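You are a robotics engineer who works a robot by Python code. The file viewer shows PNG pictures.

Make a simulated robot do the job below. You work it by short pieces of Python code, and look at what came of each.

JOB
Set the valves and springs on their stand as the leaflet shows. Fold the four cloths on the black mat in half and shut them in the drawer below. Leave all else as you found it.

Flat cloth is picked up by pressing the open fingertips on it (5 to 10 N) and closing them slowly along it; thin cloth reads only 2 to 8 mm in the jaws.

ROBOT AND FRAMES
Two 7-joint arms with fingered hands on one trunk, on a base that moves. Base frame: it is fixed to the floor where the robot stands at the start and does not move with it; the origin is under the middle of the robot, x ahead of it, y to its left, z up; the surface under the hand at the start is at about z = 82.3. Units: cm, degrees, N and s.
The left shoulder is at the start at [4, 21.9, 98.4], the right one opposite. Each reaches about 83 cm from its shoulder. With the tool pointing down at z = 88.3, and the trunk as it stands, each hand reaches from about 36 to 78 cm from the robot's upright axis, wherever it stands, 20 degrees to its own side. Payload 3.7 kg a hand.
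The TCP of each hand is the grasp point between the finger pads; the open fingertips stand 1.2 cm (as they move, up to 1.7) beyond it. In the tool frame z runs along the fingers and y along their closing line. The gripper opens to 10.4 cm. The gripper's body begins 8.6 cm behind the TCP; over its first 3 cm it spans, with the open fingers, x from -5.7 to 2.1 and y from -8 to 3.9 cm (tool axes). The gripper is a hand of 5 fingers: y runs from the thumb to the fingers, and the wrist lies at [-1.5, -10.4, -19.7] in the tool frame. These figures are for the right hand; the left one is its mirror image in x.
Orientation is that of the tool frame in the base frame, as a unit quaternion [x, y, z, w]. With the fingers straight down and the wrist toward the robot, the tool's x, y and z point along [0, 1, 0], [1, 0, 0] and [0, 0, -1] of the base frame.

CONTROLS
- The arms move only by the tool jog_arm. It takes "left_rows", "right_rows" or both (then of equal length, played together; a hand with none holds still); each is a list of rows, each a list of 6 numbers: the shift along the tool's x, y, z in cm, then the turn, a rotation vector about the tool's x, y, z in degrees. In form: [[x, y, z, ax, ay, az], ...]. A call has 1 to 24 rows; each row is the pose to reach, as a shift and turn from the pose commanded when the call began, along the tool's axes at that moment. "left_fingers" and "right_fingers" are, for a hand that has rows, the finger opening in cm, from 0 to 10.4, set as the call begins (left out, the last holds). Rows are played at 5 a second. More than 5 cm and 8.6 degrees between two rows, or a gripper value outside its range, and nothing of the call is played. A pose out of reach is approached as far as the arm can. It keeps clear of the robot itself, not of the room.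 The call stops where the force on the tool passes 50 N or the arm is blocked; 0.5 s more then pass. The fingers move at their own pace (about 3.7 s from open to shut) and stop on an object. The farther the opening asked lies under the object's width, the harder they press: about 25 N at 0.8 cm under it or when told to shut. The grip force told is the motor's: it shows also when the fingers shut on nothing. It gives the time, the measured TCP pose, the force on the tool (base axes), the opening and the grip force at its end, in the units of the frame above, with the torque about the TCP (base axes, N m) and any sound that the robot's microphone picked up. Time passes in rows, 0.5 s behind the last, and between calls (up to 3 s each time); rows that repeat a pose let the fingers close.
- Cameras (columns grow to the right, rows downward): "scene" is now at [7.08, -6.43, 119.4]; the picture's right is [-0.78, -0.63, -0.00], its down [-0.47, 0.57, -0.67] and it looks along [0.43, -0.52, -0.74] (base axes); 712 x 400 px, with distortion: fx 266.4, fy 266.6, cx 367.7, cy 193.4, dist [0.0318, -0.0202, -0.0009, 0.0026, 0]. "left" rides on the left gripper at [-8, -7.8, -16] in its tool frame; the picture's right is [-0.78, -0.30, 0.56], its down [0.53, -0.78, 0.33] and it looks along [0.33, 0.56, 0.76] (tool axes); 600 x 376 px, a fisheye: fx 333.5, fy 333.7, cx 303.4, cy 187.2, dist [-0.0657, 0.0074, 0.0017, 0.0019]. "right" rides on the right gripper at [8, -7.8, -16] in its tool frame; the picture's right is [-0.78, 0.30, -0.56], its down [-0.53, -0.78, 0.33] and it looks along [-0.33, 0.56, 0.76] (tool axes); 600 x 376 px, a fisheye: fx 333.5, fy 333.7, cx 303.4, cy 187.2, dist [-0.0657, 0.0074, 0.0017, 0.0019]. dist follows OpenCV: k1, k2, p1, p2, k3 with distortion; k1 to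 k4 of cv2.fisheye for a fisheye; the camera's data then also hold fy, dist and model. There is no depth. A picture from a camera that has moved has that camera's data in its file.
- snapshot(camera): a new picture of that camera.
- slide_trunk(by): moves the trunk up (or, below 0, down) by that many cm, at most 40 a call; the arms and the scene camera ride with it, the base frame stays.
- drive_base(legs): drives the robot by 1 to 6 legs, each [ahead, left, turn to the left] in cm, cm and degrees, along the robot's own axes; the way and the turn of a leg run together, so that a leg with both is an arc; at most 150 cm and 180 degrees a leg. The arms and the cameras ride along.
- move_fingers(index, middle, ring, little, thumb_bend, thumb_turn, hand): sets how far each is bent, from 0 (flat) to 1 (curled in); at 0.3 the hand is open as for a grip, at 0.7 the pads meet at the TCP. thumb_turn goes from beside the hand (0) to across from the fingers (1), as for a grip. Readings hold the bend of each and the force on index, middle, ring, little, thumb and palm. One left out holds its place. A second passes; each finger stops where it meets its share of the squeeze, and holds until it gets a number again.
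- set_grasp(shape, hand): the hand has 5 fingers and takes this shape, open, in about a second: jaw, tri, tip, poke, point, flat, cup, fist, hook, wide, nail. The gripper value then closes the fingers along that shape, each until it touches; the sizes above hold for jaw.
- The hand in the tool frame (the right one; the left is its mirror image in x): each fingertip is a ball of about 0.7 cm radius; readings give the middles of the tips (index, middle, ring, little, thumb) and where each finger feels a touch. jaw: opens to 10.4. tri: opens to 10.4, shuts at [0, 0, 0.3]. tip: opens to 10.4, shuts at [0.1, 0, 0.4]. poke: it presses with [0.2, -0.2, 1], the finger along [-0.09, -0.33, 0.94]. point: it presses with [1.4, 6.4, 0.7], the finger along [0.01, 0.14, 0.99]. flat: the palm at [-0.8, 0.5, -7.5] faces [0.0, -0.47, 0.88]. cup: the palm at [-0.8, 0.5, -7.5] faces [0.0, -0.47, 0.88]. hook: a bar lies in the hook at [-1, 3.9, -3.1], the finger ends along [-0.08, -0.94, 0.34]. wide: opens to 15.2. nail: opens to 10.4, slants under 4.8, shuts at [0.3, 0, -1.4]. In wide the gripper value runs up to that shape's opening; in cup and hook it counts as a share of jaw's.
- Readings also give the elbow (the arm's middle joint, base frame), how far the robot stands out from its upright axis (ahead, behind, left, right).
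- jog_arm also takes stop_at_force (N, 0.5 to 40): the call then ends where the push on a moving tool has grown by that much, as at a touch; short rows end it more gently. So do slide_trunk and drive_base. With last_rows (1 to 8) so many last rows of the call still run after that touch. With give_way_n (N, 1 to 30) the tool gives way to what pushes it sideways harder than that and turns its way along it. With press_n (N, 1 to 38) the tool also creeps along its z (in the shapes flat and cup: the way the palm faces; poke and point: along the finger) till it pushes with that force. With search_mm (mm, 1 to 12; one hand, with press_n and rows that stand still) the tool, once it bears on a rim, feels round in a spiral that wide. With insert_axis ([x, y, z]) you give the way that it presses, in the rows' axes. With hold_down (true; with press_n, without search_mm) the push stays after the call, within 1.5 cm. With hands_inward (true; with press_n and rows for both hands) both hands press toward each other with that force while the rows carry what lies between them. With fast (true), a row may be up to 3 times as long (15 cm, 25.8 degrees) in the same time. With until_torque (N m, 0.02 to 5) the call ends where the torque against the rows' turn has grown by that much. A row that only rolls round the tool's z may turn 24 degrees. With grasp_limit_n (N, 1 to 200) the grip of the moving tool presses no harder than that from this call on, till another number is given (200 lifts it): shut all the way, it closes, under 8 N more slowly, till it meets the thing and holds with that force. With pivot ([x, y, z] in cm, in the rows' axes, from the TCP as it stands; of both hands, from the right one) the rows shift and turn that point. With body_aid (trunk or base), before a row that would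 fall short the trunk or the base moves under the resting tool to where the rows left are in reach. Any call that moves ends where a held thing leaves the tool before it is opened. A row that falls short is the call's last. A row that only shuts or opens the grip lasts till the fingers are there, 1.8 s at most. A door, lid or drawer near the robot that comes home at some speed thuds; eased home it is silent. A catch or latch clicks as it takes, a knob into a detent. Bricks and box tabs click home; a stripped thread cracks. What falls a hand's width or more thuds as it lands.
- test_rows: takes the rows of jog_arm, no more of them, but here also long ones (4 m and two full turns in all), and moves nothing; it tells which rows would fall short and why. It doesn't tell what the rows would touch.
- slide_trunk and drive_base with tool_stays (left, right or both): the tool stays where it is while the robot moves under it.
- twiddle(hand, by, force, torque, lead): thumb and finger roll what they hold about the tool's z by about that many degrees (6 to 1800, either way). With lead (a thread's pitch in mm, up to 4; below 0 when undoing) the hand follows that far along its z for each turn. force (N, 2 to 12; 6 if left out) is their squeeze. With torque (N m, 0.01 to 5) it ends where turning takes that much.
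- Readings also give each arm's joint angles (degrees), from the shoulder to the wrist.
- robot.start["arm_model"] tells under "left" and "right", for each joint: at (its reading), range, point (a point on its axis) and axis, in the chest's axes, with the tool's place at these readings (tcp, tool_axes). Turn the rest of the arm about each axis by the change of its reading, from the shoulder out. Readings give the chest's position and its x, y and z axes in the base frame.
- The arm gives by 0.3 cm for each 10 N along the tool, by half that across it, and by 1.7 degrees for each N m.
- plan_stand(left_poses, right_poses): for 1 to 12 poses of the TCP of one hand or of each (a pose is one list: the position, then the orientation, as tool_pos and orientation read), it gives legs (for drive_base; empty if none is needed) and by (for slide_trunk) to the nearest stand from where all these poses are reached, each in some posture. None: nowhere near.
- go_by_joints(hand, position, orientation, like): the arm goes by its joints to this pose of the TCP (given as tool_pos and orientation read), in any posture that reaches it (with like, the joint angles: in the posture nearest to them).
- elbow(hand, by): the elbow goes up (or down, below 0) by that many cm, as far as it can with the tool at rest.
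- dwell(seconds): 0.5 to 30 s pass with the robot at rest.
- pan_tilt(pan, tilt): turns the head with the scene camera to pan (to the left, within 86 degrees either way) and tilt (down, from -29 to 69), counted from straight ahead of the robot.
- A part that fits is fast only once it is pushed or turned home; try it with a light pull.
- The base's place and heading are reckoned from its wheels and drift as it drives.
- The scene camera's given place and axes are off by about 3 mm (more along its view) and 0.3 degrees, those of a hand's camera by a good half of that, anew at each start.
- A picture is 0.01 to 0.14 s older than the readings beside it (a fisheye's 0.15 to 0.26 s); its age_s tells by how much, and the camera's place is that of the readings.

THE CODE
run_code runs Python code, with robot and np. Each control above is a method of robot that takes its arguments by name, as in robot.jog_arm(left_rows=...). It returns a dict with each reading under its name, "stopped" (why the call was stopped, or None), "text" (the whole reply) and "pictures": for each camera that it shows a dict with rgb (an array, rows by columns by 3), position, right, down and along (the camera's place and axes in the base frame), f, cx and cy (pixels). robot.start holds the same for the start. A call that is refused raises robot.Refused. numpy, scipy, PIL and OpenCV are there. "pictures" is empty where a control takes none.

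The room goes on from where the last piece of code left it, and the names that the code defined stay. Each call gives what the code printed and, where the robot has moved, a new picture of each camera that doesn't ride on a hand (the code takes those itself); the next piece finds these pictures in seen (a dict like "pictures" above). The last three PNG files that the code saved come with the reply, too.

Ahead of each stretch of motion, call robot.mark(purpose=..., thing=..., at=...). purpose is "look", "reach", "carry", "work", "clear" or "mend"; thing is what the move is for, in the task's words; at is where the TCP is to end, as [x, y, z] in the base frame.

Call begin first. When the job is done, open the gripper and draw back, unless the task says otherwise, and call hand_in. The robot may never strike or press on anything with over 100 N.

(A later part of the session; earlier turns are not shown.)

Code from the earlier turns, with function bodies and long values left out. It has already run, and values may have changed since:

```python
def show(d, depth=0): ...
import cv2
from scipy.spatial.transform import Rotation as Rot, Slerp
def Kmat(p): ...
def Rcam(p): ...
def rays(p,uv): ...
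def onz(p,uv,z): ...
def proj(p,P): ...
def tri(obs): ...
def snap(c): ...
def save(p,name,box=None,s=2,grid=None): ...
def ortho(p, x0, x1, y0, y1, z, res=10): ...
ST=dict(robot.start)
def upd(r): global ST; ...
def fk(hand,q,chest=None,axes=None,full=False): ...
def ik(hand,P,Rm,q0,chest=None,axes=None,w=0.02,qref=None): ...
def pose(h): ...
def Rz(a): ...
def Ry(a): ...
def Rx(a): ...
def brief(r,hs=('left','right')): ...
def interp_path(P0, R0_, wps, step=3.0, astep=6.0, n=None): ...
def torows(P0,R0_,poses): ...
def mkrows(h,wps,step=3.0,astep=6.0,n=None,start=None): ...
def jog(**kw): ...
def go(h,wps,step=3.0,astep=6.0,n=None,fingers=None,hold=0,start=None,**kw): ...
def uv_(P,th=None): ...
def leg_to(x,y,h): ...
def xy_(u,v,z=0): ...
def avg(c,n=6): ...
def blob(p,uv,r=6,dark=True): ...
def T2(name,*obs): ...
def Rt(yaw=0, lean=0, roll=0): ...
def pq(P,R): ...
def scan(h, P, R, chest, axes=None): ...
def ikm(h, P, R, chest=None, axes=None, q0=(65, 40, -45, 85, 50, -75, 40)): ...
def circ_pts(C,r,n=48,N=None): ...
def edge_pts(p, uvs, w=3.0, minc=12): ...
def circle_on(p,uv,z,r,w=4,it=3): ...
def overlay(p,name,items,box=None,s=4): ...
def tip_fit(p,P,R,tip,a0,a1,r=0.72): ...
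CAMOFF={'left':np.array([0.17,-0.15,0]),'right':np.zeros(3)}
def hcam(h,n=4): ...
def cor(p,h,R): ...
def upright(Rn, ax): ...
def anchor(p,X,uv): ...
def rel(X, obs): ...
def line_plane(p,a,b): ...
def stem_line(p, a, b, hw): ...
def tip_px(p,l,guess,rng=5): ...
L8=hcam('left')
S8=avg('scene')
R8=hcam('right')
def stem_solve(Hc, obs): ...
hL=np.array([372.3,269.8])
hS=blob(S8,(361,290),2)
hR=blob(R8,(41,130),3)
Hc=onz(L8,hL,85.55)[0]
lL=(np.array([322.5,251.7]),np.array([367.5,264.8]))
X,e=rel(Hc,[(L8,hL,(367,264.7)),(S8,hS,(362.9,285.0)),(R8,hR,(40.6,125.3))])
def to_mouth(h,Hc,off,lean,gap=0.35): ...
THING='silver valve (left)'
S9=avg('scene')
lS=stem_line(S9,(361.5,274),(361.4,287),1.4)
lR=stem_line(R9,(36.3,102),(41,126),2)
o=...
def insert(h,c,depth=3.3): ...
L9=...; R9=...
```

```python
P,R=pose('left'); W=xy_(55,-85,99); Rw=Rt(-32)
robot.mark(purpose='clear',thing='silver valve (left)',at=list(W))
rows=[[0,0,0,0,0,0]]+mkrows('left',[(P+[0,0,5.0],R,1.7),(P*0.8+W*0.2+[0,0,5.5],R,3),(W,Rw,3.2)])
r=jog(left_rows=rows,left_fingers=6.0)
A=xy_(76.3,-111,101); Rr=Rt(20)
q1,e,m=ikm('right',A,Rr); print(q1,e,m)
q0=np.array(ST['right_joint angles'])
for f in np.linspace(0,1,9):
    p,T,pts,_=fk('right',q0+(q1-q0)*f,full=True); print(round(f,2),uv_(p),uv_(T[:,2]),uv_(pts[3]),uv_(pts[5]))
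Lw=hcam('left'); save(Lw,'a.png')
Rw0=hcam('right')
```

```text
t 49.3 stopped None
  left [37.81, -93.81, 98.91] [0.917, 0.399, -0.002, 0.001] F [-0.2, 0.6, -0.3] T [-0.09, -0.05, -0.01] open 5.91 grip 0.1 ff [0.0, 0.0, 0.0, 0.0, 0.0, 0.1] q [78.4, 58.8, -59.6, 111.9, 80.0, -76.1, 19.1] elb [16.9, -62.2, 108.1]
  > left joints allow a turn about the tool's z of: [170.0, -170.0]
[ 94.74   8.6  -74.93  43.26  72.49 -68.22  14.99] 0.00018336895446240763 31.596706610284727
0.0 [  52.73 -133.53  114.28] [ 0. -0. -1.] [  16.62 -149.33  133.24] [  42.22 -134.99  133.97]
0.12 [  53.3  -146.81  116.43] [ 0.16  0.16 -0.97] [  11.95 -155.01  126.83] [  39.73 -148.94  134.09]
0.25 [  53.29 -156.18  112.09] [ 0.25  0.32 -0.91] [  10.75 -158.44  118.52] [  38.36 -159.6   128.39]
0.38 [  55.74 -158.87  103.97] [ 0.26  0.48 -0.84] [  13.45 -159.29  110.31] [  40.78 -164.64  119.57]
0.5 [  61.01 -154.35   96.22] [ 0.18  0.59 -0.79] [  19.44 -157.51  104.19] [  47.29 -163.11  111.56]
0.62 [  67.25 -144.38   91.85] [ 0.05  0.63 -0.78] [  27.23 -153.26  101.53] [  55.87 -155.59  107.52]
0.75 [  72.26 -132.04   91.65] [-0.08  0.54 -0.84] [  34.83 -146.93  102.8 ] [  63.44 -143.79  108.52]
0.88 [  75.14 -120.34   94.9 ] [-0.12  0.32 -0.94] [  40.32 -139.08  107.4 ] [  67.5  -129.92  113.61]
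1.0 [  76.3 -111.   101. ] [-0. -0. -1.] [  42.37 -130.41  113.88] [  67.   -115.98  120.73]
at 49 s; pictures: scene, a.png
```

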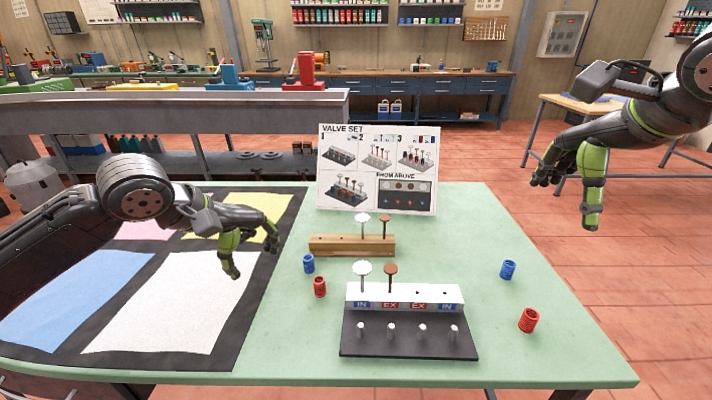

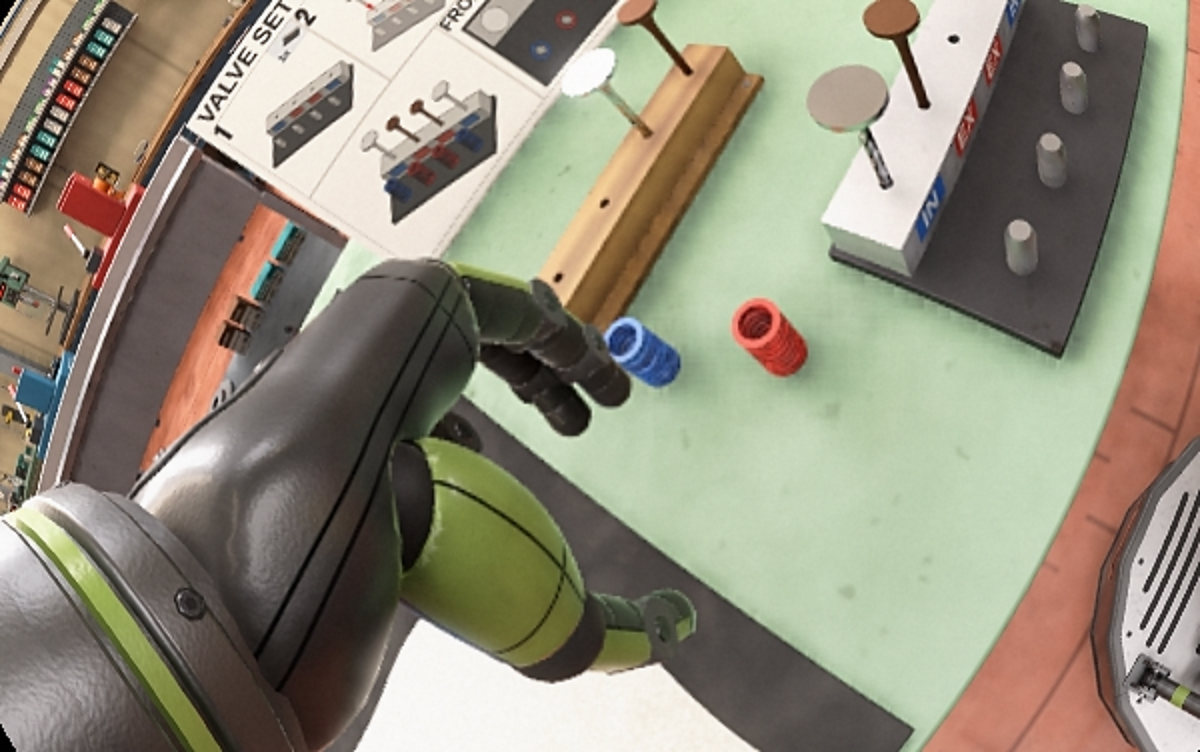

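```python
THING='brown valve (right)'
robot.mark(purpose='reach',thing=THING,at=list(xy_(77.4,-110.3,91)))
r=upd(robot.elbow(hand='right',by=-16)); brief(r,['right'])
r=upd(robot.set_grasp(shape='tri',hand='right')); print(r['right_fingertips'])
Rb=hcam('right')
A=xy_(76.8,-110.6,97.5)
rows=mkrows('right',[(A+xy_(-2,-2,3),Rr,3.4),(A,Rr,2)])
print(robot.test_rows(right_rows=rows)['text'])
if r['right_joint angles'][0]>40:
    r=jog(right_rows=rows,right_fingers=5.5); print(r['right_fingertips'])
    Rc=hcam('right'); save(Rc,'a.png')
```

```text
t 51.5 stopped None
  right [26.25, -141.5, 114.09] [0.773, 0.635, 0.002, 0.0] F [0.0, 0.1, 0.1] T [-0.02, 0.01, -0.03] open 10.38 grip 0.0 ff [0.1, 0.0, 0.0, 0.1, 0.1, 0.0] q [-64.2, 119.5, 104.3, 106.2, 85.8, -95.8, 45.1] elb [-3.8, -156.7, 118.3]
[[0.8, 5.83, 0.28], [-0.83, 5.94, 0.4], [-2.45, -0.76, -5.29], [-3.61, -0.82, -5.58], [0.05, -5.86, 0.19]]
right hand would fall short: row 7, 8, 9, 10, 11, 12, 13 (row 7: joint 1, 2 at its end (1 is at the shoulder); short by 1.2 cm and 1.0 degrees; another posture of the arm reaches the last pose; with body_aid the robot looks for a place from which the rows are in reach)
right fingertips at the last pose, as now bent (base frame): [[59.9, -121.4, 97.3], [60.2, -123.1, 97.2], [53.9, -125.7, 102.8], [53.9, -126.8, 103.2], [48.4, -124.1, 97.3]]
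at 52 s; pictures: scene
```

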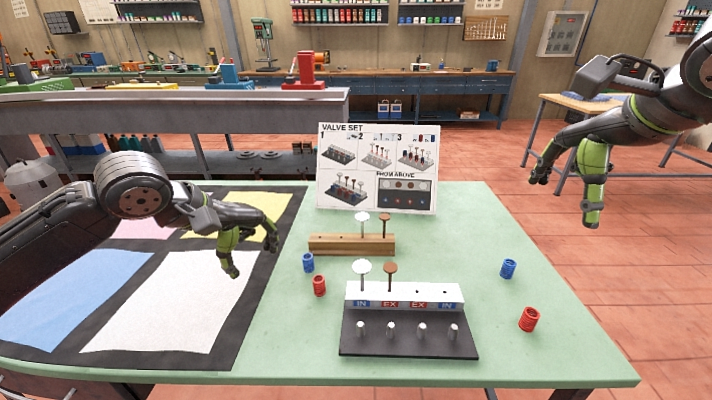

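```python
q0=np.array(ST['right_joint angles'])
for A in [xy_(66,-122,109),xy_(74,-114,105)]:
    q1,e,m=ikm('right',A,Rr); print(q1,e,m)
    for f in np.linspace(0,1,9):
        p,T,pts,_=fk('right',q0+(q1-q0)*f,full=True); print(round(f,2),uv_(p),uv_(T[:,2]),uv_(pts[3]),uv_(pts[5]))
```

```text
[106.69  37.15 -81.61  79.94  84.95 -76.49  24.81] 8.641851657347972e-05 38.51298131282853
0.0 [  52.72 -133.58  114.27] [ 0.  0. -1.] [  26.32 -154.27  118.48] [  42.23 -135.08  133.98]
0.12 [  51.34 -144.21  115.56] [ 0.03 -0.01 -1.  ] [  19.53 -156.94  119.32] [  40.19 -143.12  134.92]
0.25 [  48.83 -152.78  113.5 ] [ 0.05  0.1  -0.99] [  14.33 -158.73  116.26] [  37.59 -151.95  132.82]
0.38 [  48.13 -156.64  108.3 ] [ 0.07  0.27 -0.96] [  12.56 -159.42  110.88] [  36.75 -158.51  127.47]
0.5 [  50.96 -154.55  102.72] [ 0.05  0.43 -0.9 ] [  14.92 -158.84  105.58] [  39.74 -160.38  121.17]
0.62 [  56.25 -147.22   99.89] [-0.02  0.52 -0.85] [  20.64 -156.96  102.78] [  46.06 -156.61  117.45]
0.75 [  61.27 -137.1   100.81] [-0.1   0.48 -0.87] [  27.71 -153.9   104.06] [  52.71 -148.1   118.31]
0.88 [  64.32 -127.63  104.22] [-0.11  0.3  -0.95] [  33.63 -149.88  109.63] [  56.56 -137.22  122.88]
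1.0 [  66. -122.  109.] [-0.  0. -1.] [  36.2  -145.21  118.3 ] [  56.7  -126.98  128.73]
[ 99.48  16.09 -77.28  53.13  77.05 -72.28  17.89] 9.480934058694354e-05 39.08807310536748
0.0 [  52.72 -133.58  114.27] [ 0.  0. -1.] [  26.32 -154.27  118.48] [  42.23 -135.08  133.98]
0.12 [  51.65 -147.23  115.33] [ 0.04  0.05 -1.  ] [  18.72 -157.48  118.22] [  40.38 -146.4   134.63]
0.25 [  48.68 -158.1   111.38] [ 0.09  0.2  -0.98] [  13.35 -159.22  113.53] [  37.21 -158.05  130.58]
0.38 [  48.21 -162.38  102.81] [ 0.11  0.41 -0.9 ] [  12.34 -159.19  106.49] [  36.6  -165.74  121.64]
0.5 [  52.74 -158.42   94.02] [ 0.07  0.6  -0.8 ] [  16.26 -157.26  100.07] [  41.6  -166.41  111.71]
0.62 [  60.45 -147.58   89.75] [-0.05  0.68 -0.73] [  23.88 -153.47   97.11] [  51.12 -159.46  106.25]
0.75 [  67.37 -133.73   91.26] [-0.18  0.61 -0.77] [  32.52 -148.11   99.21] [  60.5  -146.9   107.99]
0.88 [  71.51 -121.47   96.7 ] [-0.19  0.37 -0.91] [  39.13 -141.63  106.11] [  65.37 -132.26  115.32]
1.0 [  74. -114.  105.] [-0.  0. -1.] [  41.43 -134.55  115.93] [  64.7  -118.98  124.73]
at 52 s; pictures: none, as the robot has not moved
```

```python
A=xy_(66,-122,109); q1,e,m=ikm('right',A,Rr)
r=upd(robot.go_by_joints(hand='right',position=[float(x) for x in A],orientation=[float(x) for x in Rot.from_matrix(Rr).as_quat()],like=[float(x) for x in q1])); brief(r,['right'])
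Rb=hcam('right')
A=xy_(77.0,-110.4,97)
rows=mkrows('right',[(A+xy_(-1.5,-1.5,3),Rr,3.4),(A,Rr,2)])
t=robot.test_rows(right_rows=rows)['text']; print(t)
if t.startswith('every'):
    r=jog(right_rows=rows,right_fingers=5.5); print(r['right_fingertips'])
    Rc=hcam('right'); save(Rb,'b.png'); save(Rc,'a.png')
```

```text
t 58.6 stopped None
  right [41.54, -132.31, 109.0] [0.65, 0.76, 0.002, -0.002] F [-0.1, -0.2, -0.2] T [0.05, -0.03, 0.01] open 10.23 grip 0.0 ff [0.1, 0.0, 0.0, 0.0, 0.0, 0.0] q [106.9, 37.0, -81.6, 80.1, 85.1, -76.6, 25.2] elb [7.69, -149.59, 118.31]
every row is in reach
right fingertips at the last pose, as now bent (base frame): [[60.1, -121.5, 96.6], [60.4, -123.1, 96.6], [54.2, -125.7, 102.5], [54.2, -126.8, 103.1], [48.6, -124.1, 96.8]]
t 60.5 stopped None
  right [54.5, -123.02, 96.94] [0.649, 0.76, -0.003, 0.002] F [0.0, 0.1, 0.2] T [-0.01, 0.02, 0.0] open 5.37 grip 0.2 ff [0.1, 0.0, 0.0, 0.1, 0.1, 0.1] q [94.4, 7.8, -83.7, 42.2, 77.6, -62.3, 16.3] elb [16.79, -135.91, 113.01]
  > right joints allow a turn about the tool's z of: [50.0, -20.0]
[[0.84, 3.44, 0.35], [-0.93, 3.52, 0.42], [-2.58, -0.64, -5.51], [-3.68, -0.8, -6.17], [0.04, -3.51, 0.32]]
at 60 s; pictures: scene, b.png, a.png
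```

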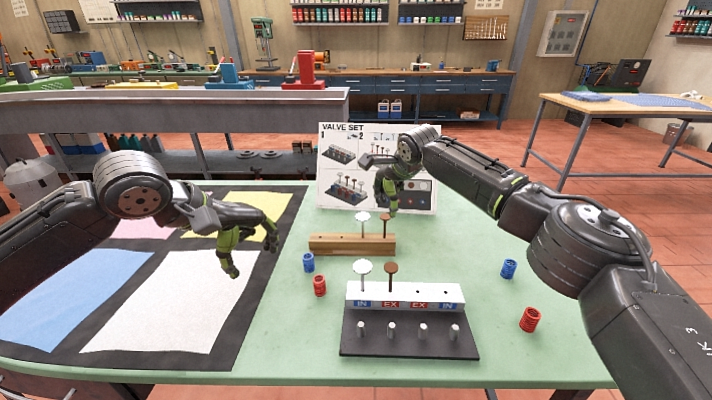

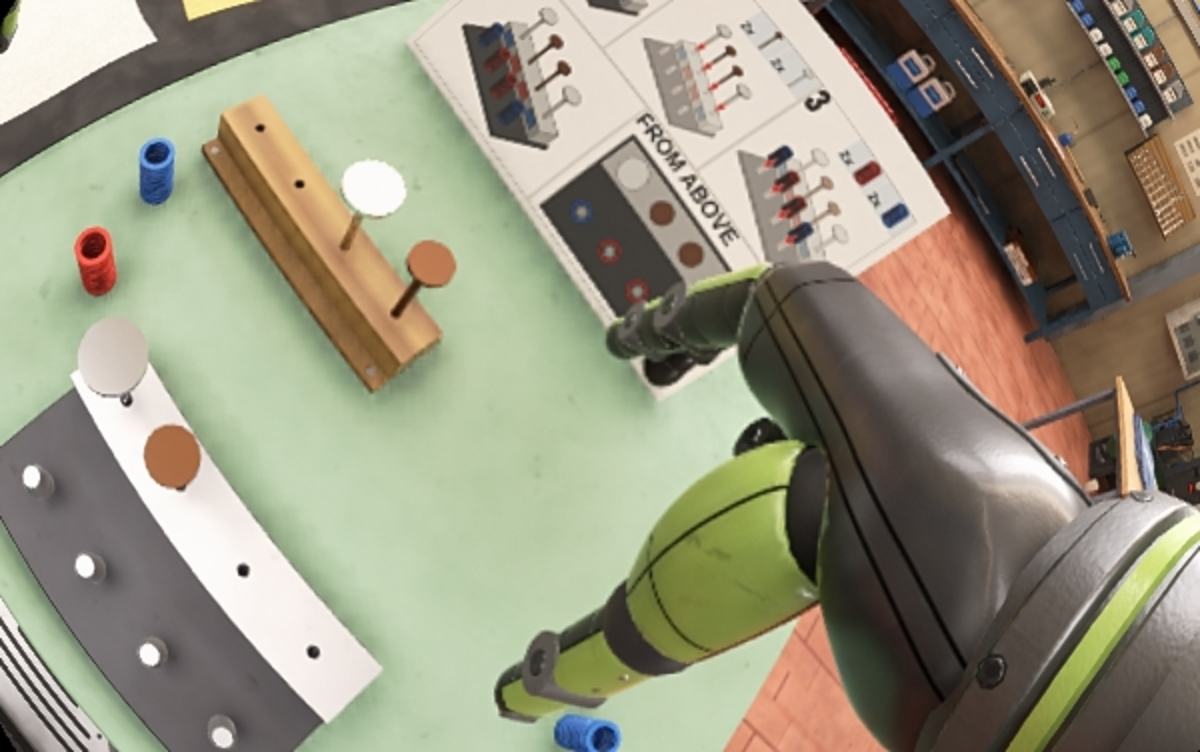

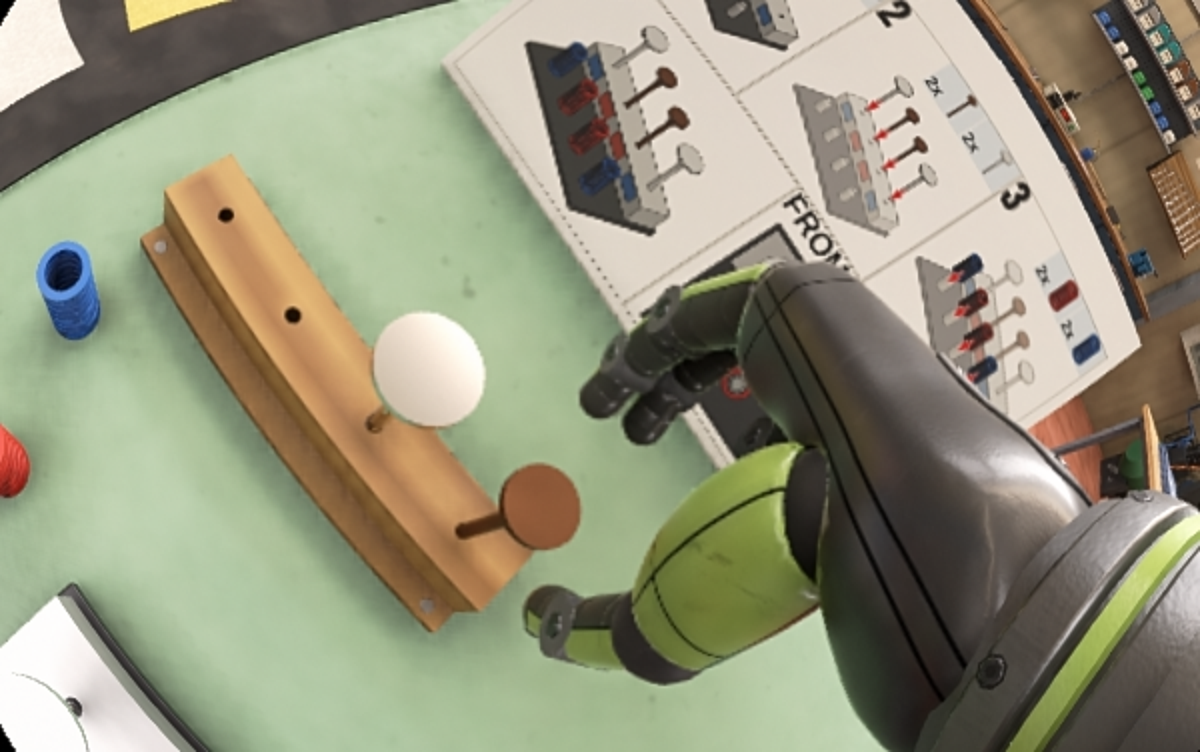

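```python
ft=ST['right_fingertips']; offs=[]
for i,(a0,a1) in [(0,(50,210)),(1,(40,200)),(4,(140,300))]:
    o,rr,E=tip_fit(Rc,Rc['P'],Rc['R'],ft[i],a0,a1); print(i,o,rr); offs.append(o)
CAMOFF['right']=np.mean(offs,0); print(CAMOFF)
Rbc=cor(Rb,'right',Rb['R']); Rcc=cor(Rc,'right',Rc['R'])
VR={}
for k,a,b,r0 in [(2,(186.5,93.5),(214,184),2.0),(3,(215.5,131),(269.5,253),1.55)]:
    Ca,ra,Ea=circle_on(Rbc,a,92.55,r0,3); Cb,rb,Eb=circle_on(Rcc,b,92.55,r0)
    X,e=tri([(Rbc,proj(Rbc,Ca)[0]),(Rcc,proj(Rcc,Cb)[0])]); print(k,uv_(Ca),round(ra,2),uv_(Cb),round(rb,2),'tri',uv_(X),e); VR[k]=Cb
print(np.linalg.norm(VR[2]-VR[3]))
for a,b in [((130,64),(112.5,107.5)),((150,92),(146,157.5))]:
    X,e=tri([(Rbc,blob(Rbc,a,4)),(Rcc,blob(Rcc,b,6))]); print('rack hole',uv_(X),e,uv_(onz(Rcc,blob(Rcc,b,6),85.5)[0]))
for a in [(121.5,285),(156.5,326)]: print('hole',uv_(onz(Rbc,blob(Rbc,a,5),85.55)[0]))
```

```text
0 [-0.07 -0.14  0.07] 0.67131203397787
1 [-0.09 -0.12  0.03] 0.7032338436425419
4 [-0.22 -0.2  -0.05] 0.857036269371172
{'left': array([ 0.16, -0.1 ,  0.  ]), 'right': array([-0.13, -0.15,  0.01])}
2 [  78.36 -103.65   92.55] 2.11 [  78.05 -104.08   92.55] 2.1 tri [  77.39 -104.18   93.87] [array([-0.4,  0.1]), array([ 0.8, -0.3])]
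3 [  78.13 -109.87   92.55] 1.63 [  77.9  -110.3    92.55] 1.61 tri [  77.42 -110.07   93.52] [array([-0.3,  0.1]), array([ 0.5, -0.3])]
6.2179420619813595
rack hole [ 77.35 -92.52  87.12] [array([-0., -0.]), array([0., 0.])] [ 78.   -91.72  85.5 ]
rack hole [ 77.4  -98.28  86.87] [array([-0.2, -0. ]), array([0.4, 0. ])] [ 77.92 -97.89  85.5 ]
hole [  58.98 -116.21   85.55]
hole [  58.81 -122.37   85.55]
at 60 s; pictures: none, as the robot has not moved
```

```python
C,rr,E=circle_on(Rcc,(269.5,253),93.25,1.55); print(uv_(C),rr)
V2R,rr,E=circle_on(Rcc,(214,184),93.25,2.0); print(uv_(V2R),rr)
G=C+[0,0,-1.6]-Rr@np.array([0.0,0.05,0])
robot.mark(purpose='reach',thing=THING,at=list(G))
r=go('right',[(G+[0,0,3.0],Rr,1.3),(G,Rr,1.1)],fingers=5.0)
Rd=hcam('right'); save(Rd,'b.png',(180,160,380,320),5,10)
C_,rr,E=circle_on(Rd,proj(Rd,C)[0],93.25,1.55); o=Rd['R'].T@(C_-Rd['P']); print(o,rr)
if np.hypot(o[0],o[1]-0.05)<0.3:
    r=jog(right_rows=[[0,0,0,0,0,0]]*2,right_fingers=0,grasp_limit_n=10)
    print(r['right_fingertips'])
    Re=hcam('right'); save(Re,'a.png',(180,160,380,320),5,10)
```

```text
[  77.51 -110.12   93.25] 1.5619335570884645
[  77.67 -104.12   93.25] 2.0242962154906574
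t 62.5 stopped None
  right [55.05, -123.05, 91.72] [0.65, 0.76, -0.001, -0.001] F [0.1, 0.0, 0.4] T [-0.01, 0.03, 0.01] open 5.01 grip 0.0 ff [0.0, 0.0, 0.0, 0.1, 0.0, 0.1] q [90.1, 7.4, -86.5, 41.2, 77.4, -56.5, 16.6] elb [16.89, -135.69, 110.6]
  > right joints allow a turn about the tool's z of: [50.0, -20.0]
[-0.04  0.03 -1.53] 1.61120664795493
t 65.2 stopped None
  right [55.06, -123.04, 91.67] [0.649, 0.76, -0.001, -0.001] F [0.6, -0.3, 0.1] T [-0.02, -0.03, 0.0] open 0.6 grip 6.7 ff [6.2, 2.8, 0.0, 0.0, 6.9, 0.0] q [90.0, 7.5, -86.5, 41.3, 77.4, -56.5, 16.7] elb [16.92, -135.69, 110.5]
  > left_mean force: [0.02, 0.01, -0.17]
  > right_mean force: [0.28, -0.05, 0.12]
  > right_touch: [[0.78, 1.28, -1.34], [-0.33, 0.3, 0.24], -, -, [-0.13, -1.43, -1.28]]
  > right joints allow a turn about the tool's z of: [50.0, -20.0]
[[0.93, 0.82, 0.38], [-0.93, 0.58, 0.29], [-2.43, -0.76, -6.21], [-3.69, -0.92, -6.67], [0.01, -1.3, 0.25]]
at 65 s; pictures: scene, b.png, a.png
```

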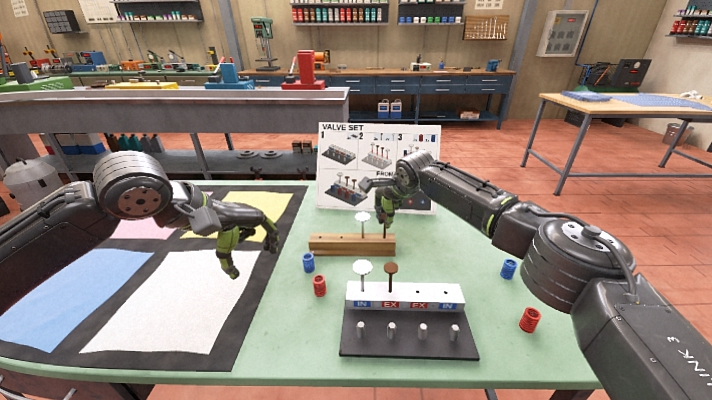

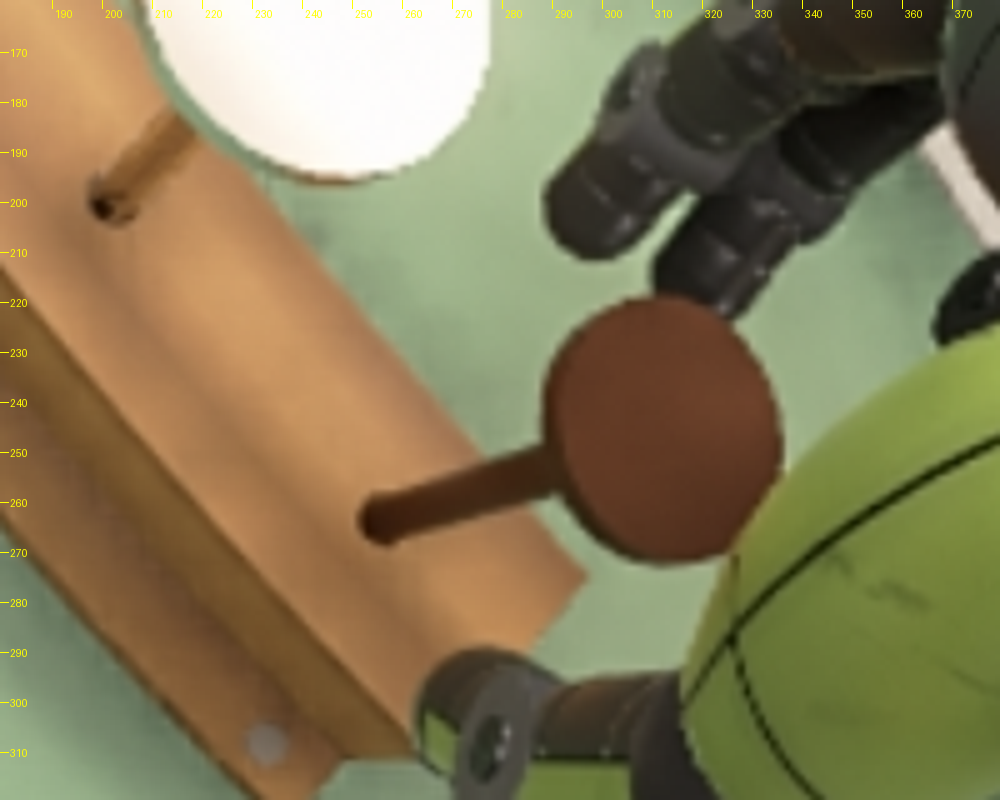

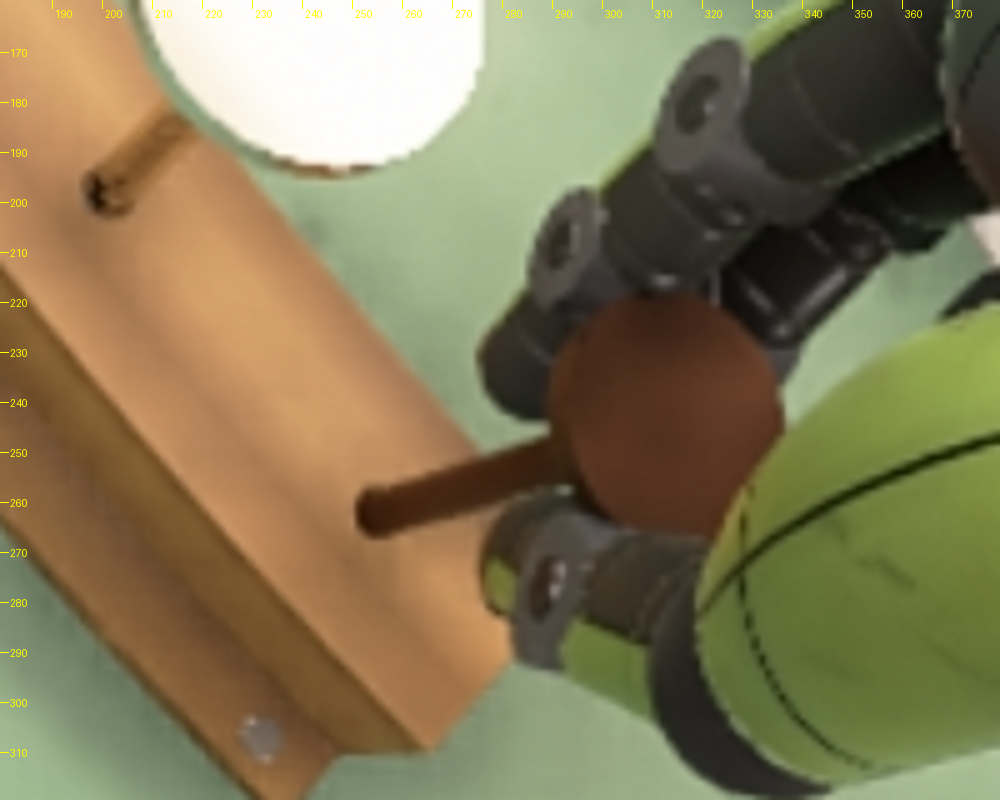

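```python
P,R=pose('right')
H2=onz(Rbc,blob(Rbc,(121.5,285),5),86.2)[0]; H3=onz(Rbc,blob(Rbc,(156.5,326),5),86.2)[0]; print(uv_(H2),uv_(H3))
Gp=H2+[0,0,1.6+8.5]
robot.mark(purpose='carry',thing=THING,at=list(Gp))
r=go('right',[(P+[0,0,0.7],R,0.7),(P+[0,0,4.5],R,1.3),(P*0.9+Gp*0.1+[0,0,5.6],R,2.5),(P*0.1+Gp*0.9+[0,0,1.3],Rr,2.8),(Gp,Rr,1.5)])
print(r['right_fingertips'])
R8=hcam('right'); save(R8,'a.png',(160,190,360,330),6,10)
S8=avg('scene'); save(S8,'b.png',(385,230,455,300),12,10)
L8=hcam('left'); save(L8,'c.png',(420,0,520,70),10,10)
```

```text
[  58.94 -116.22   86.2 ] [  58.77 -122.28   86.2 ]
t 69.1 stopped None
  right [35.63, -125.36, 96.23] [0.65, 0.76, 0.0, 0.003] F [0.2, -0.1, -0.6] T [0.02, 0.01, 0.01] open 0.63 grip 9.6 ff [7.3, 2.7, 0.0, 0.0, 8.9, 0.0] q [97.3, 41.1, -88.6, 107.2, 68.9, -69.3, 50.7] elb [7.09, -151.31, 113.6]
  > right_touch: [[0.67, 1.32, -1.65], [-0.48, 0.18, 0.13], -, -, [-0.01, -0.76, -0.61]]
  > right joints allow a turn about the tool's z of: [160.0, -140.0]
[[0.75, 0.73, 0.38], [-0.9, 0.41, 0.16], [-2.48, -0.43, -6.66], [-3.63, -0.5, -7.15], [0.0, -1.04, 0.17]]
at 69 s; pictures: scene, a.png, b.png, c.png
```

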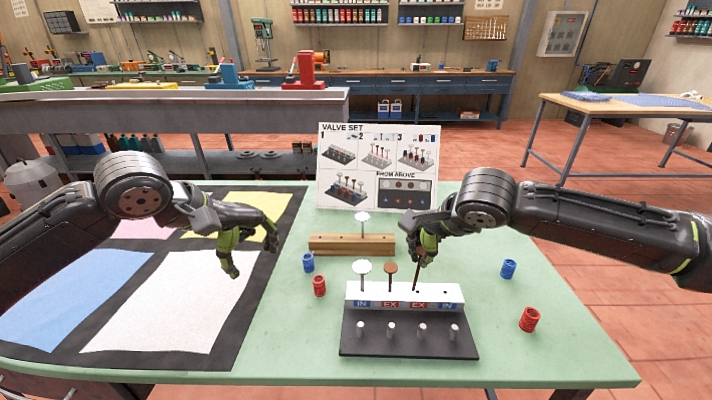

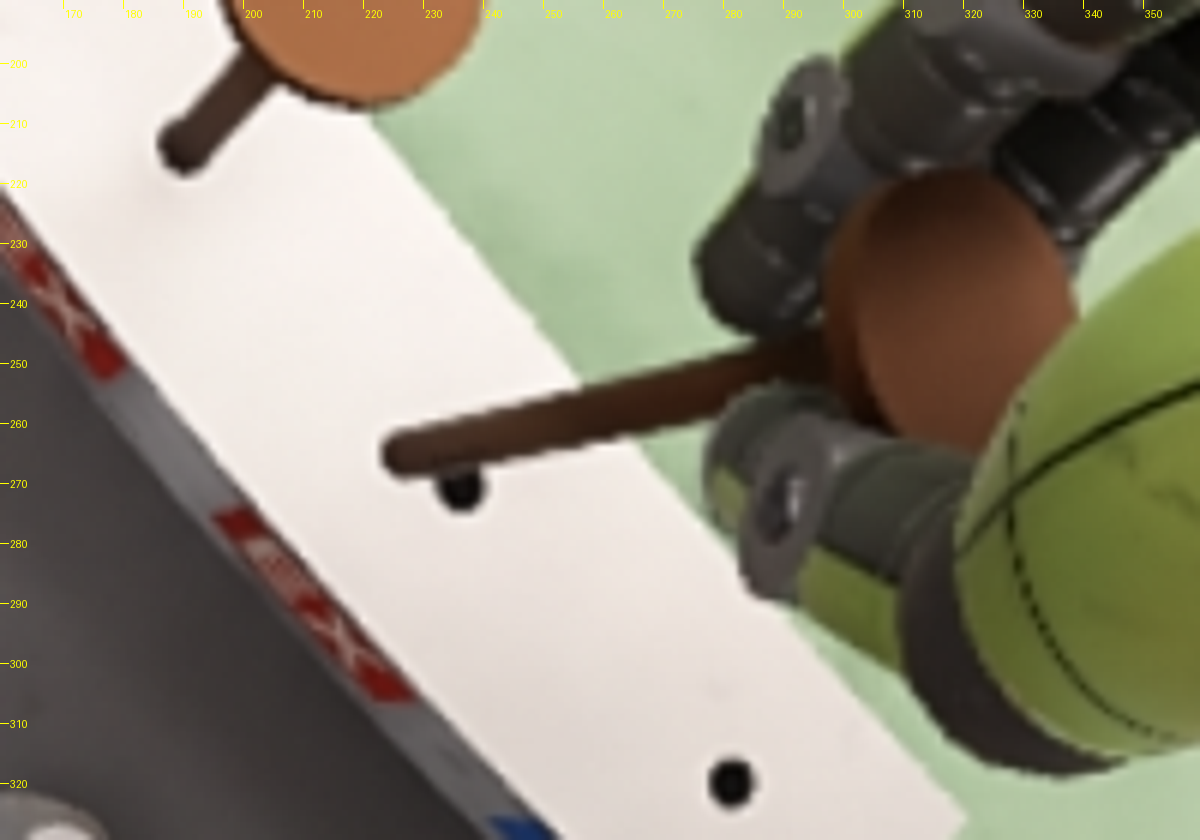

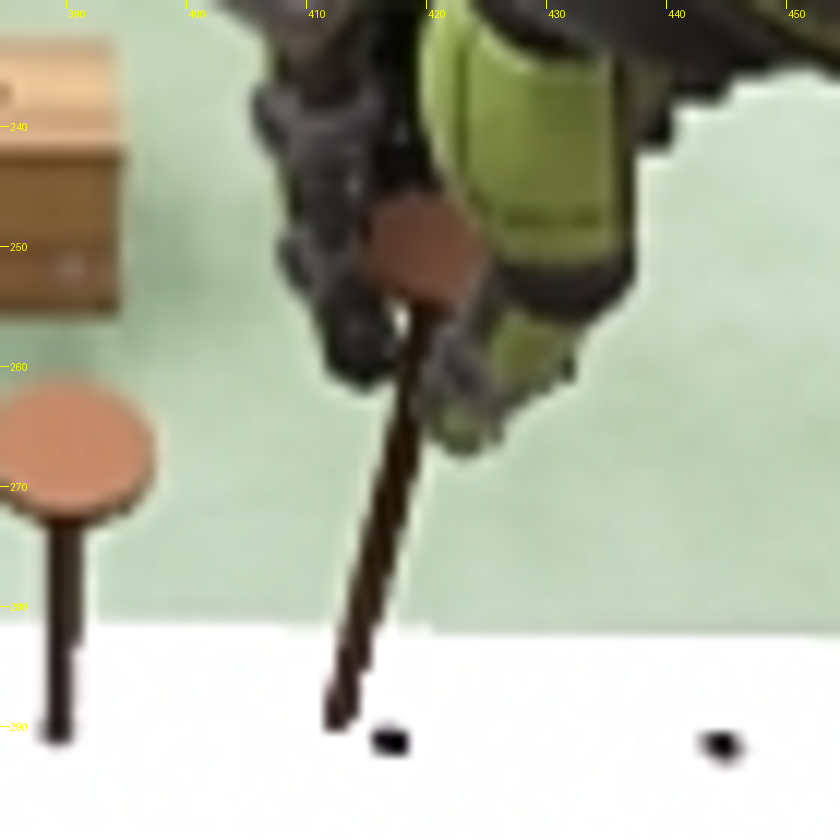

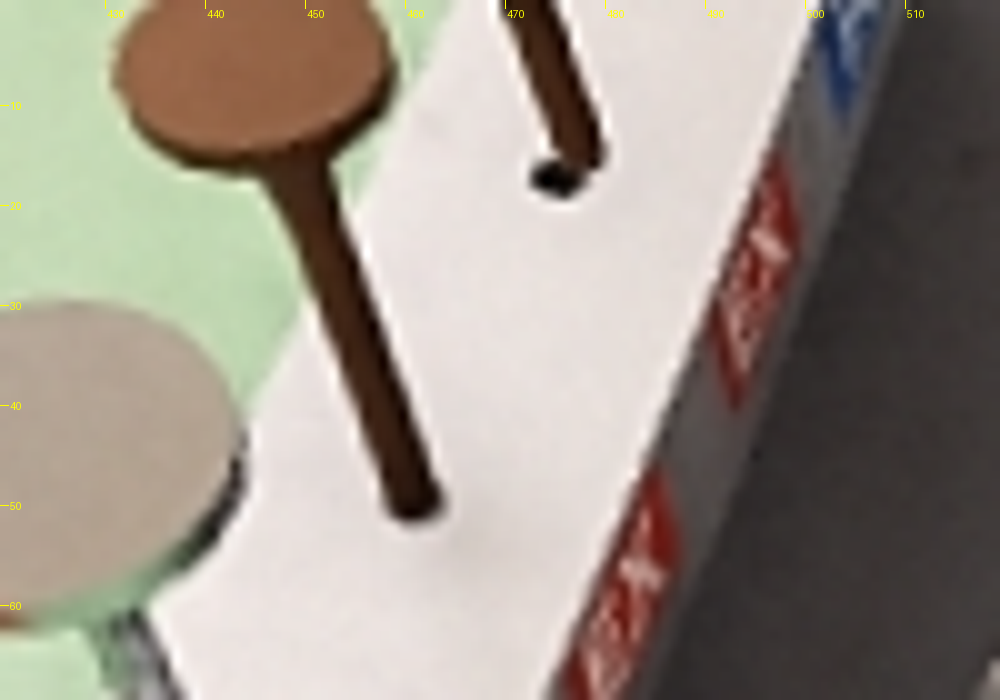

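```python
hR=np.array([236.3,270.5]); hS=blob(S8,(417,291),2); hL=np.array([475.0,17.2])
h3R=blob(R8,(281,320),7); h1R=np.array([190.2,213.7])
for z in(85.9,86.2,86.5):
    Q=onz(R8,[h1R,hR,h3R],z); print(z,np.linalg.norm(np.diff(Q,axis=0),axis=1))
Hc=onz(R8,hR,86.15)[0]; print(uv_(Hc))
lR=stem_line(R8,(277,253.3),(241,261.7),4.5); lS=stem_line(S8,(417.7,267),(413,287),1.5); lL=stem_line(L8,(472.5,1.5),(476.7,12),2.2); print(lR,lS,lL)
tR=tip_px(R8,lR,(227,265)); tS=tip_px(S8,lS,(412.6,289),2); tL=np.array([477.3,14.6]); print(tR,tS)
o,ax=stem_solve(Hc,[(R8,hR,*lR[:2]),(S8,hS,*lS[:2]),(L8,hL,*lL[:2])])
o,ax=stem_solve(Hc,[(R8,hR,*lR[:2]),(S8,hS,*lS[:2])])
X,e=rel(Hc,[(R8,hR,tR),(S8,hS,tS),(L8,hL,tL)]); print(uv_(X-Hc),e)
Xh,e=rel(Hc,[(R8,hR,(320.5,241.5)),(S8,hS,(420.3,249.5))]); print(uv_(Xh-Hc),e,np.linalg.norm(X-Xh),np.degrees(uv_(X-Xh)[:2]/(Xh-X)[2]))
```

```text
85.9 [6.21 6.13]
86.2 [6.14 6.06]
86.5 [6.07 5.99]
[  59.26 -116.4    86.15]
(array([277.24, 254.33]), array([241.2 , 262.56]), np.float64(9.856939992713574)) (array([418.07, 267.09]), array([413.2 , 287.05]), np.float64(3.0694089780799083)) (array([472.88,   1.35]), array([476.75,  11.98]), np.float64(5.050291200941686))
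[227.38 265.72] [412.61 289.47]
offset [-1.34  1.47  0.  ] res [ 0.02 -0.07 -0.01] lean [-7.32  7.46] [-0.02  0.09  0.01]
offset [-1.78  1.69  0.  ] res [0. 0.] lean [-6.83  7.21] [-0. -0.]
[-1.01  1.2   1.77] [array([-0.7, -0.6]), array([0.3, 0.1]), array([-0.2, -0.1])]
[-0.72  0.55 12.84] [array([-1.8, -0.9]), array([ 0.5, -0.2])] 11.09168008887416 [-1.51  3.4 ]
at 69 s; pictures: none, as the robot has not moved
```

```python
Hc=onz(R8,hR,86.35)[0]
r=to_mouth('right',Hc,(-1.08,1.23,1.77),(-7.3,7.4),gap=0.6)
R9=hcam('right'); save(R9,'a.png',(205,235,295,290),12,10)
S9=avg('scene'); save(S9,'b.png',(400,260,440,300),15,10)
L9=hcam('left'); save(L9,'c.png',(455,0,495,30),20,10)
```

```text
tipT [ 1.37 -0.39  8.1 ]
t 70.2 stopped None
  right [35.69, -125.52, 95.16] [0.645, 0.759, -0.023, 0.087] F [-0.1, 0.2, -0.7] T [-0.02, -0.04, -0.02] open 0.54 grip 10.8 ff [7.4, 3.0, 0.0, 0.1, 8.8, 0.0] q [97.5, 39.4, -91.9, 112.1, 57.4, -72.6, 55.3] elb [7.79, -150.68, 113.71]
  > right_touch: [[0.72, 1.25, -1.58], [-0.39, 0.27, 0.13], -, -, [0.04, -0.74, -0.67]]
  > right joints allow a turn about the tool's z of: [140.0, -190.0]
at 70 s; pictures: scene, a.png, b.png, c.png
```

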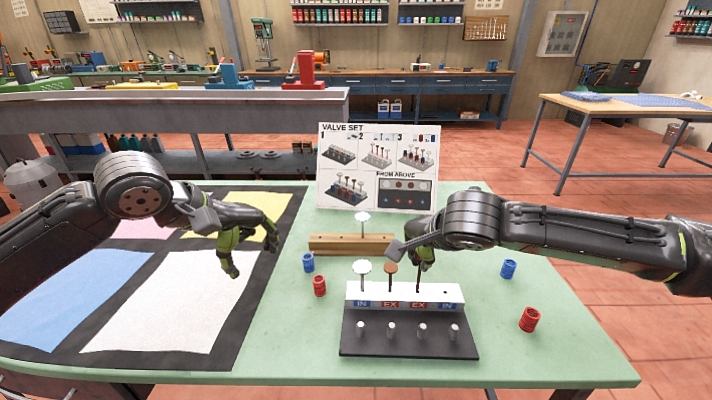

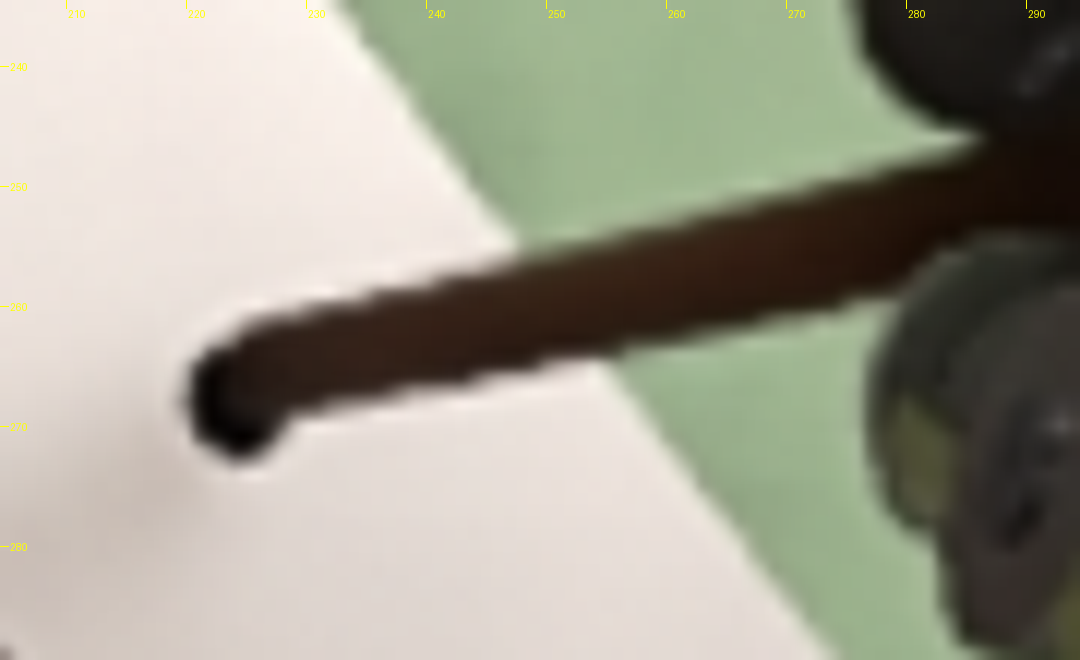

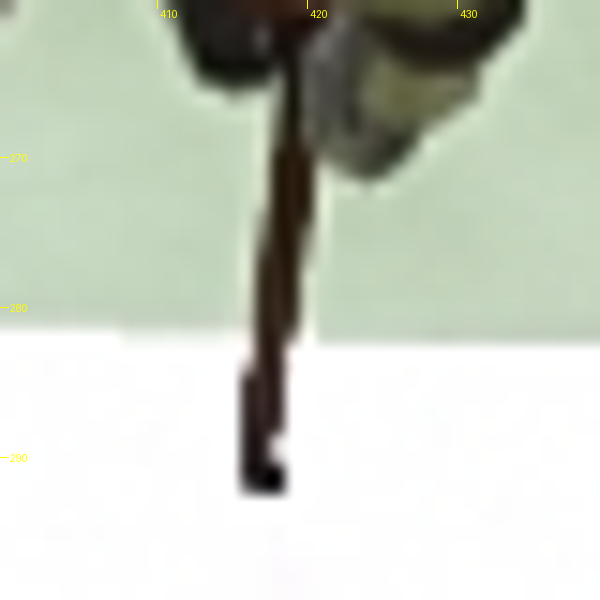

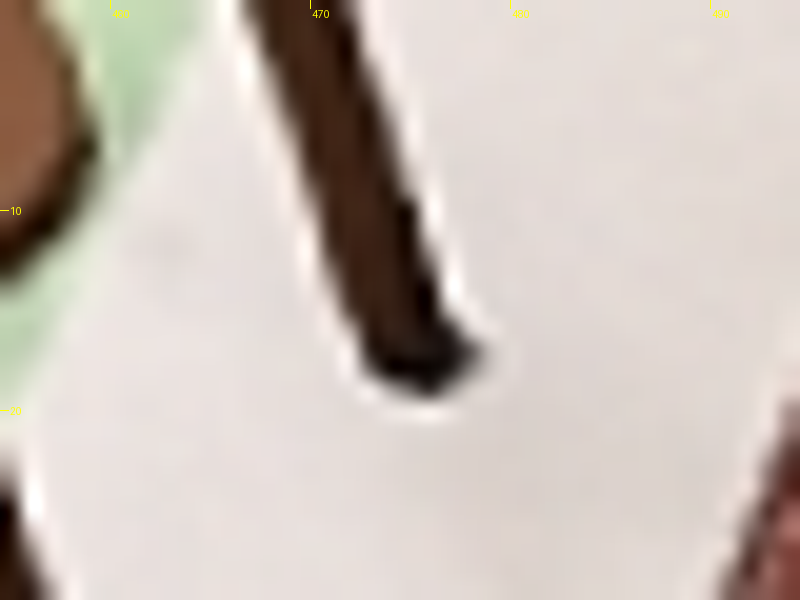

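```python
def shift(p,q,box):
    a=cv2.cvtColor(p['rgb'],cv2.COLOR_RGB2GRAY)[box[1]:box[3],box[0]:box[2]].astype(np.float32); b=cv2.cvtColor(q['rgb'],cv2.COLOR_RGB2GRAY)[box[1]:box[3],box[0]:box[2]].astype(np.float32)
    M=np.eye(2,3,dtype=np.float32); cv2.findTransformECC(a,b,M,cv2.MOTION_TRANSLATION,(3,100,1e-6),None,3); return M[:,2]
dL=shift(L8,L9,(480,15,520,70)); dS=shift(S8,S9,(345,297,470,345)); print(dL,dS)
lR=stem_line(R9,(275,254.5),(233,264),4.5); lS=stem_line(S9,(419,271),(417,287),1.5); lL=stem_line(L9,(469.7,1.5),(473.7,12.5),2.3); print(lR,lS,lL)
o,ax=stem_solve(Hc,[(R9,np.array([224.4,267.9]),*lR[:2]),(S9,hS+dS,*lS[:2]),(L9,hL+dL,*lL[:2])])
if np.linalg.norm(o)<0.25:
    r=insert('right',-o,3.55)
    R9=hcam('right'); save(R9,'a.png',(160,190,360,330),6,10)
```

```text
[ 0.12 -0.07] [ 0.07 -0.03]
(array([275.1 , 254.94]), array([233.03, 264.11]), np.float64(9.484682743778318)) (array([419.12, 271.02]), array([416.94, 286.99]), np.float64(3.0128239765820166)) (array([470.04,   1.38]), array([473.49,  12.58]), np.float64(4.898730123762436))
offset [-0.06  0.21  0.  ] res [-0.    0.02  0.  ] lean [-0.46  0.73] [-0.08  0.32  0.07]
t 72.8 stopped stopped in row 9 (right hand): the force on the tool changed by as much as was asked; the commanded pose now lies on the row's line, as far along as the tool got
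  right [35.68, -125.69, 91.84] [0.645, 0.759, -0.024, 0.086] F [-0.4, 0.3, 0.6] T [0.0, 0.0, 0.0] open 0.45 grip 9.8 ff [7.5, 2.7, 0.0, 0.1, 8.9, 0.0] q [93.5, 39.7, -93.4, 112.4, 52.6, -70.6, 57.0] elb [7.78, -150.79, 111.82]
  > right_touch: [[0.7, 1.35, -1.61], [-0.4, 0.33, 0.14], -, -, [0.01, -0.73, -0.49]]
  > right joints allow a turn about the tool's z of: [130.0, -200.0]
  > stopped in row 9 (right hand): the force on the tool changed by as much as was asked; the commanded pose now lies on the row's line, as far along as the tool got
at 73 s; pictures: scene, a.png
```

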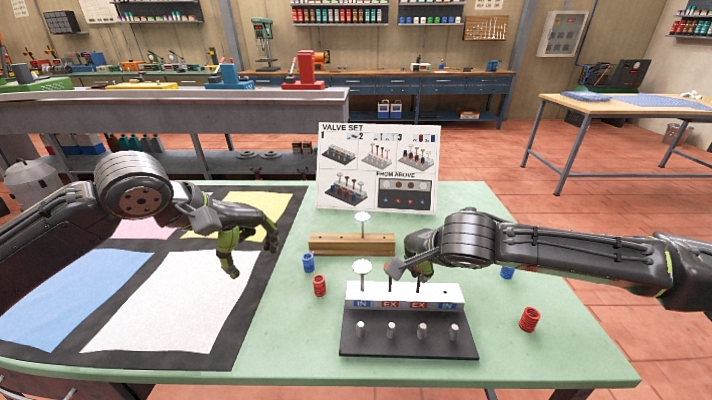

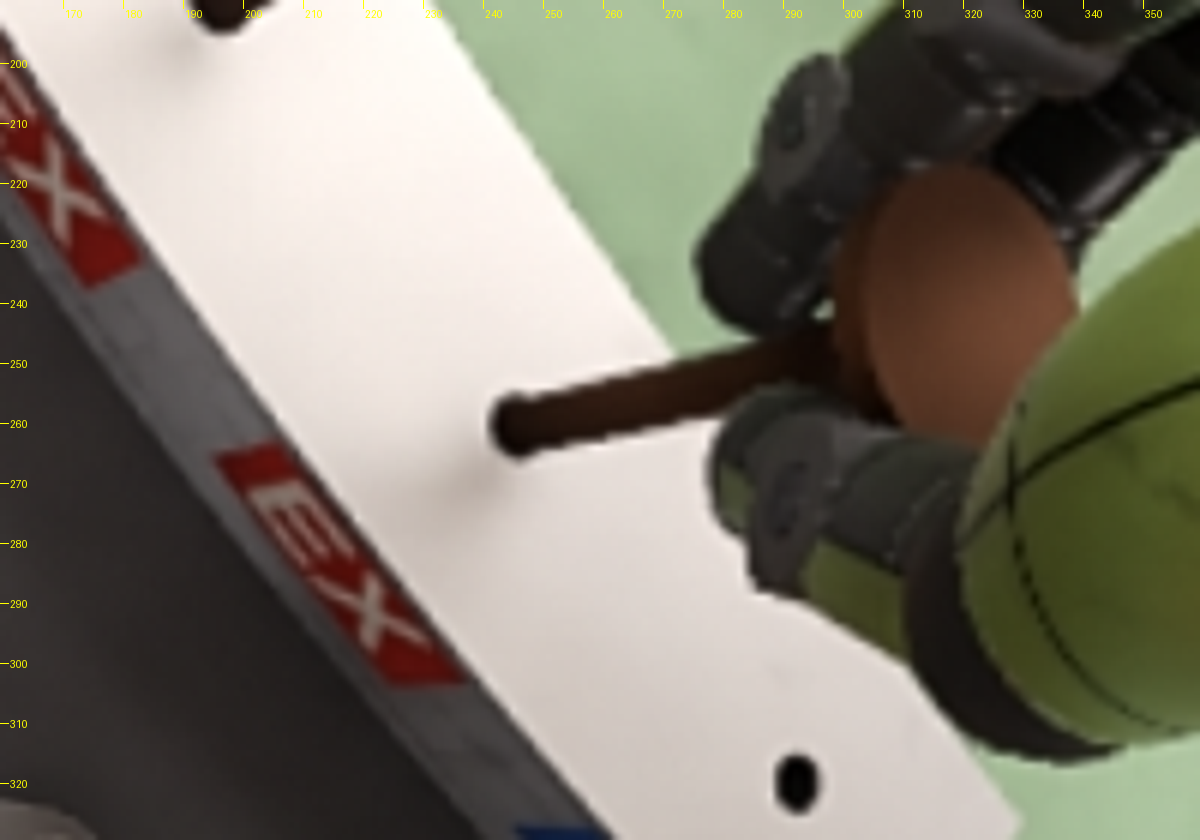

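```python
P,R=pose('right')
robot.mark(purpose='clear',thing=THING,at=list(P+[0,0,6]))
Rg=Rt(15)
A=V2R+[0,0,3.2]-Rg@np.array([0.0,0.05,0])
rows=[[0,0,0,0,0,0]]+mkrows('right',[(P+[0,0,5.0],R,1.8),(P*0.85+A*0.15+[0,0,5.8],R,3),(P*0.2+A*0.8+[0,0,2.5],Rg,3),(A,Rg,2.2)])
t=robot.test_rows(right_rows=rows)['text']; print(t)
THING='silver valve (right)'
if t.startswith('every'):
    r=jog(right_rows=rows,right_fingers=6.0)
    Ra=hcam('right'); save(Ra,'a.png',(60,60,420,376),3)
    C,rr,E=circle_on(Ra,proj(Ra,V2R)[0],93.25,2.0,5); print(uv_(C),rr,Ra['R'].T@(C-Ra['P']))
```

```text
every row is in reach
right fingertips at the last pose, as now bent (base frame): [[57.0, -116.3, 96.1], [56.9, -118.0, 96.2], [56.0, -119.7, 103.1], [56.0, -120.9, 103.6], [55.3, -117.3, 96.3]]
t 77.9 stopped None
  right [56.32, -117.02, 96.49] [0.682, 0.731, 0.001, 0.002] F [0.1, -0.2, 0.1] T [0.04, 0.02, 0.03] open 5.85 grip 0.1 ff [0.1, 0.0, 0.1, 0.0, 0.1, 0.0] q [94.2, -6.2, -81.9, 26.4, 72.8, -61.7, 20.0] elb [17.91, -128.2, 112.99]
  > right joints allow a turn about the tool's z of: [20.0, -10.0]
[  77.48 -104.17   93.25] 2.007288321460111 [-0.01 -0.15  3.24]
at 78 s; pictures: scene, a.png
```

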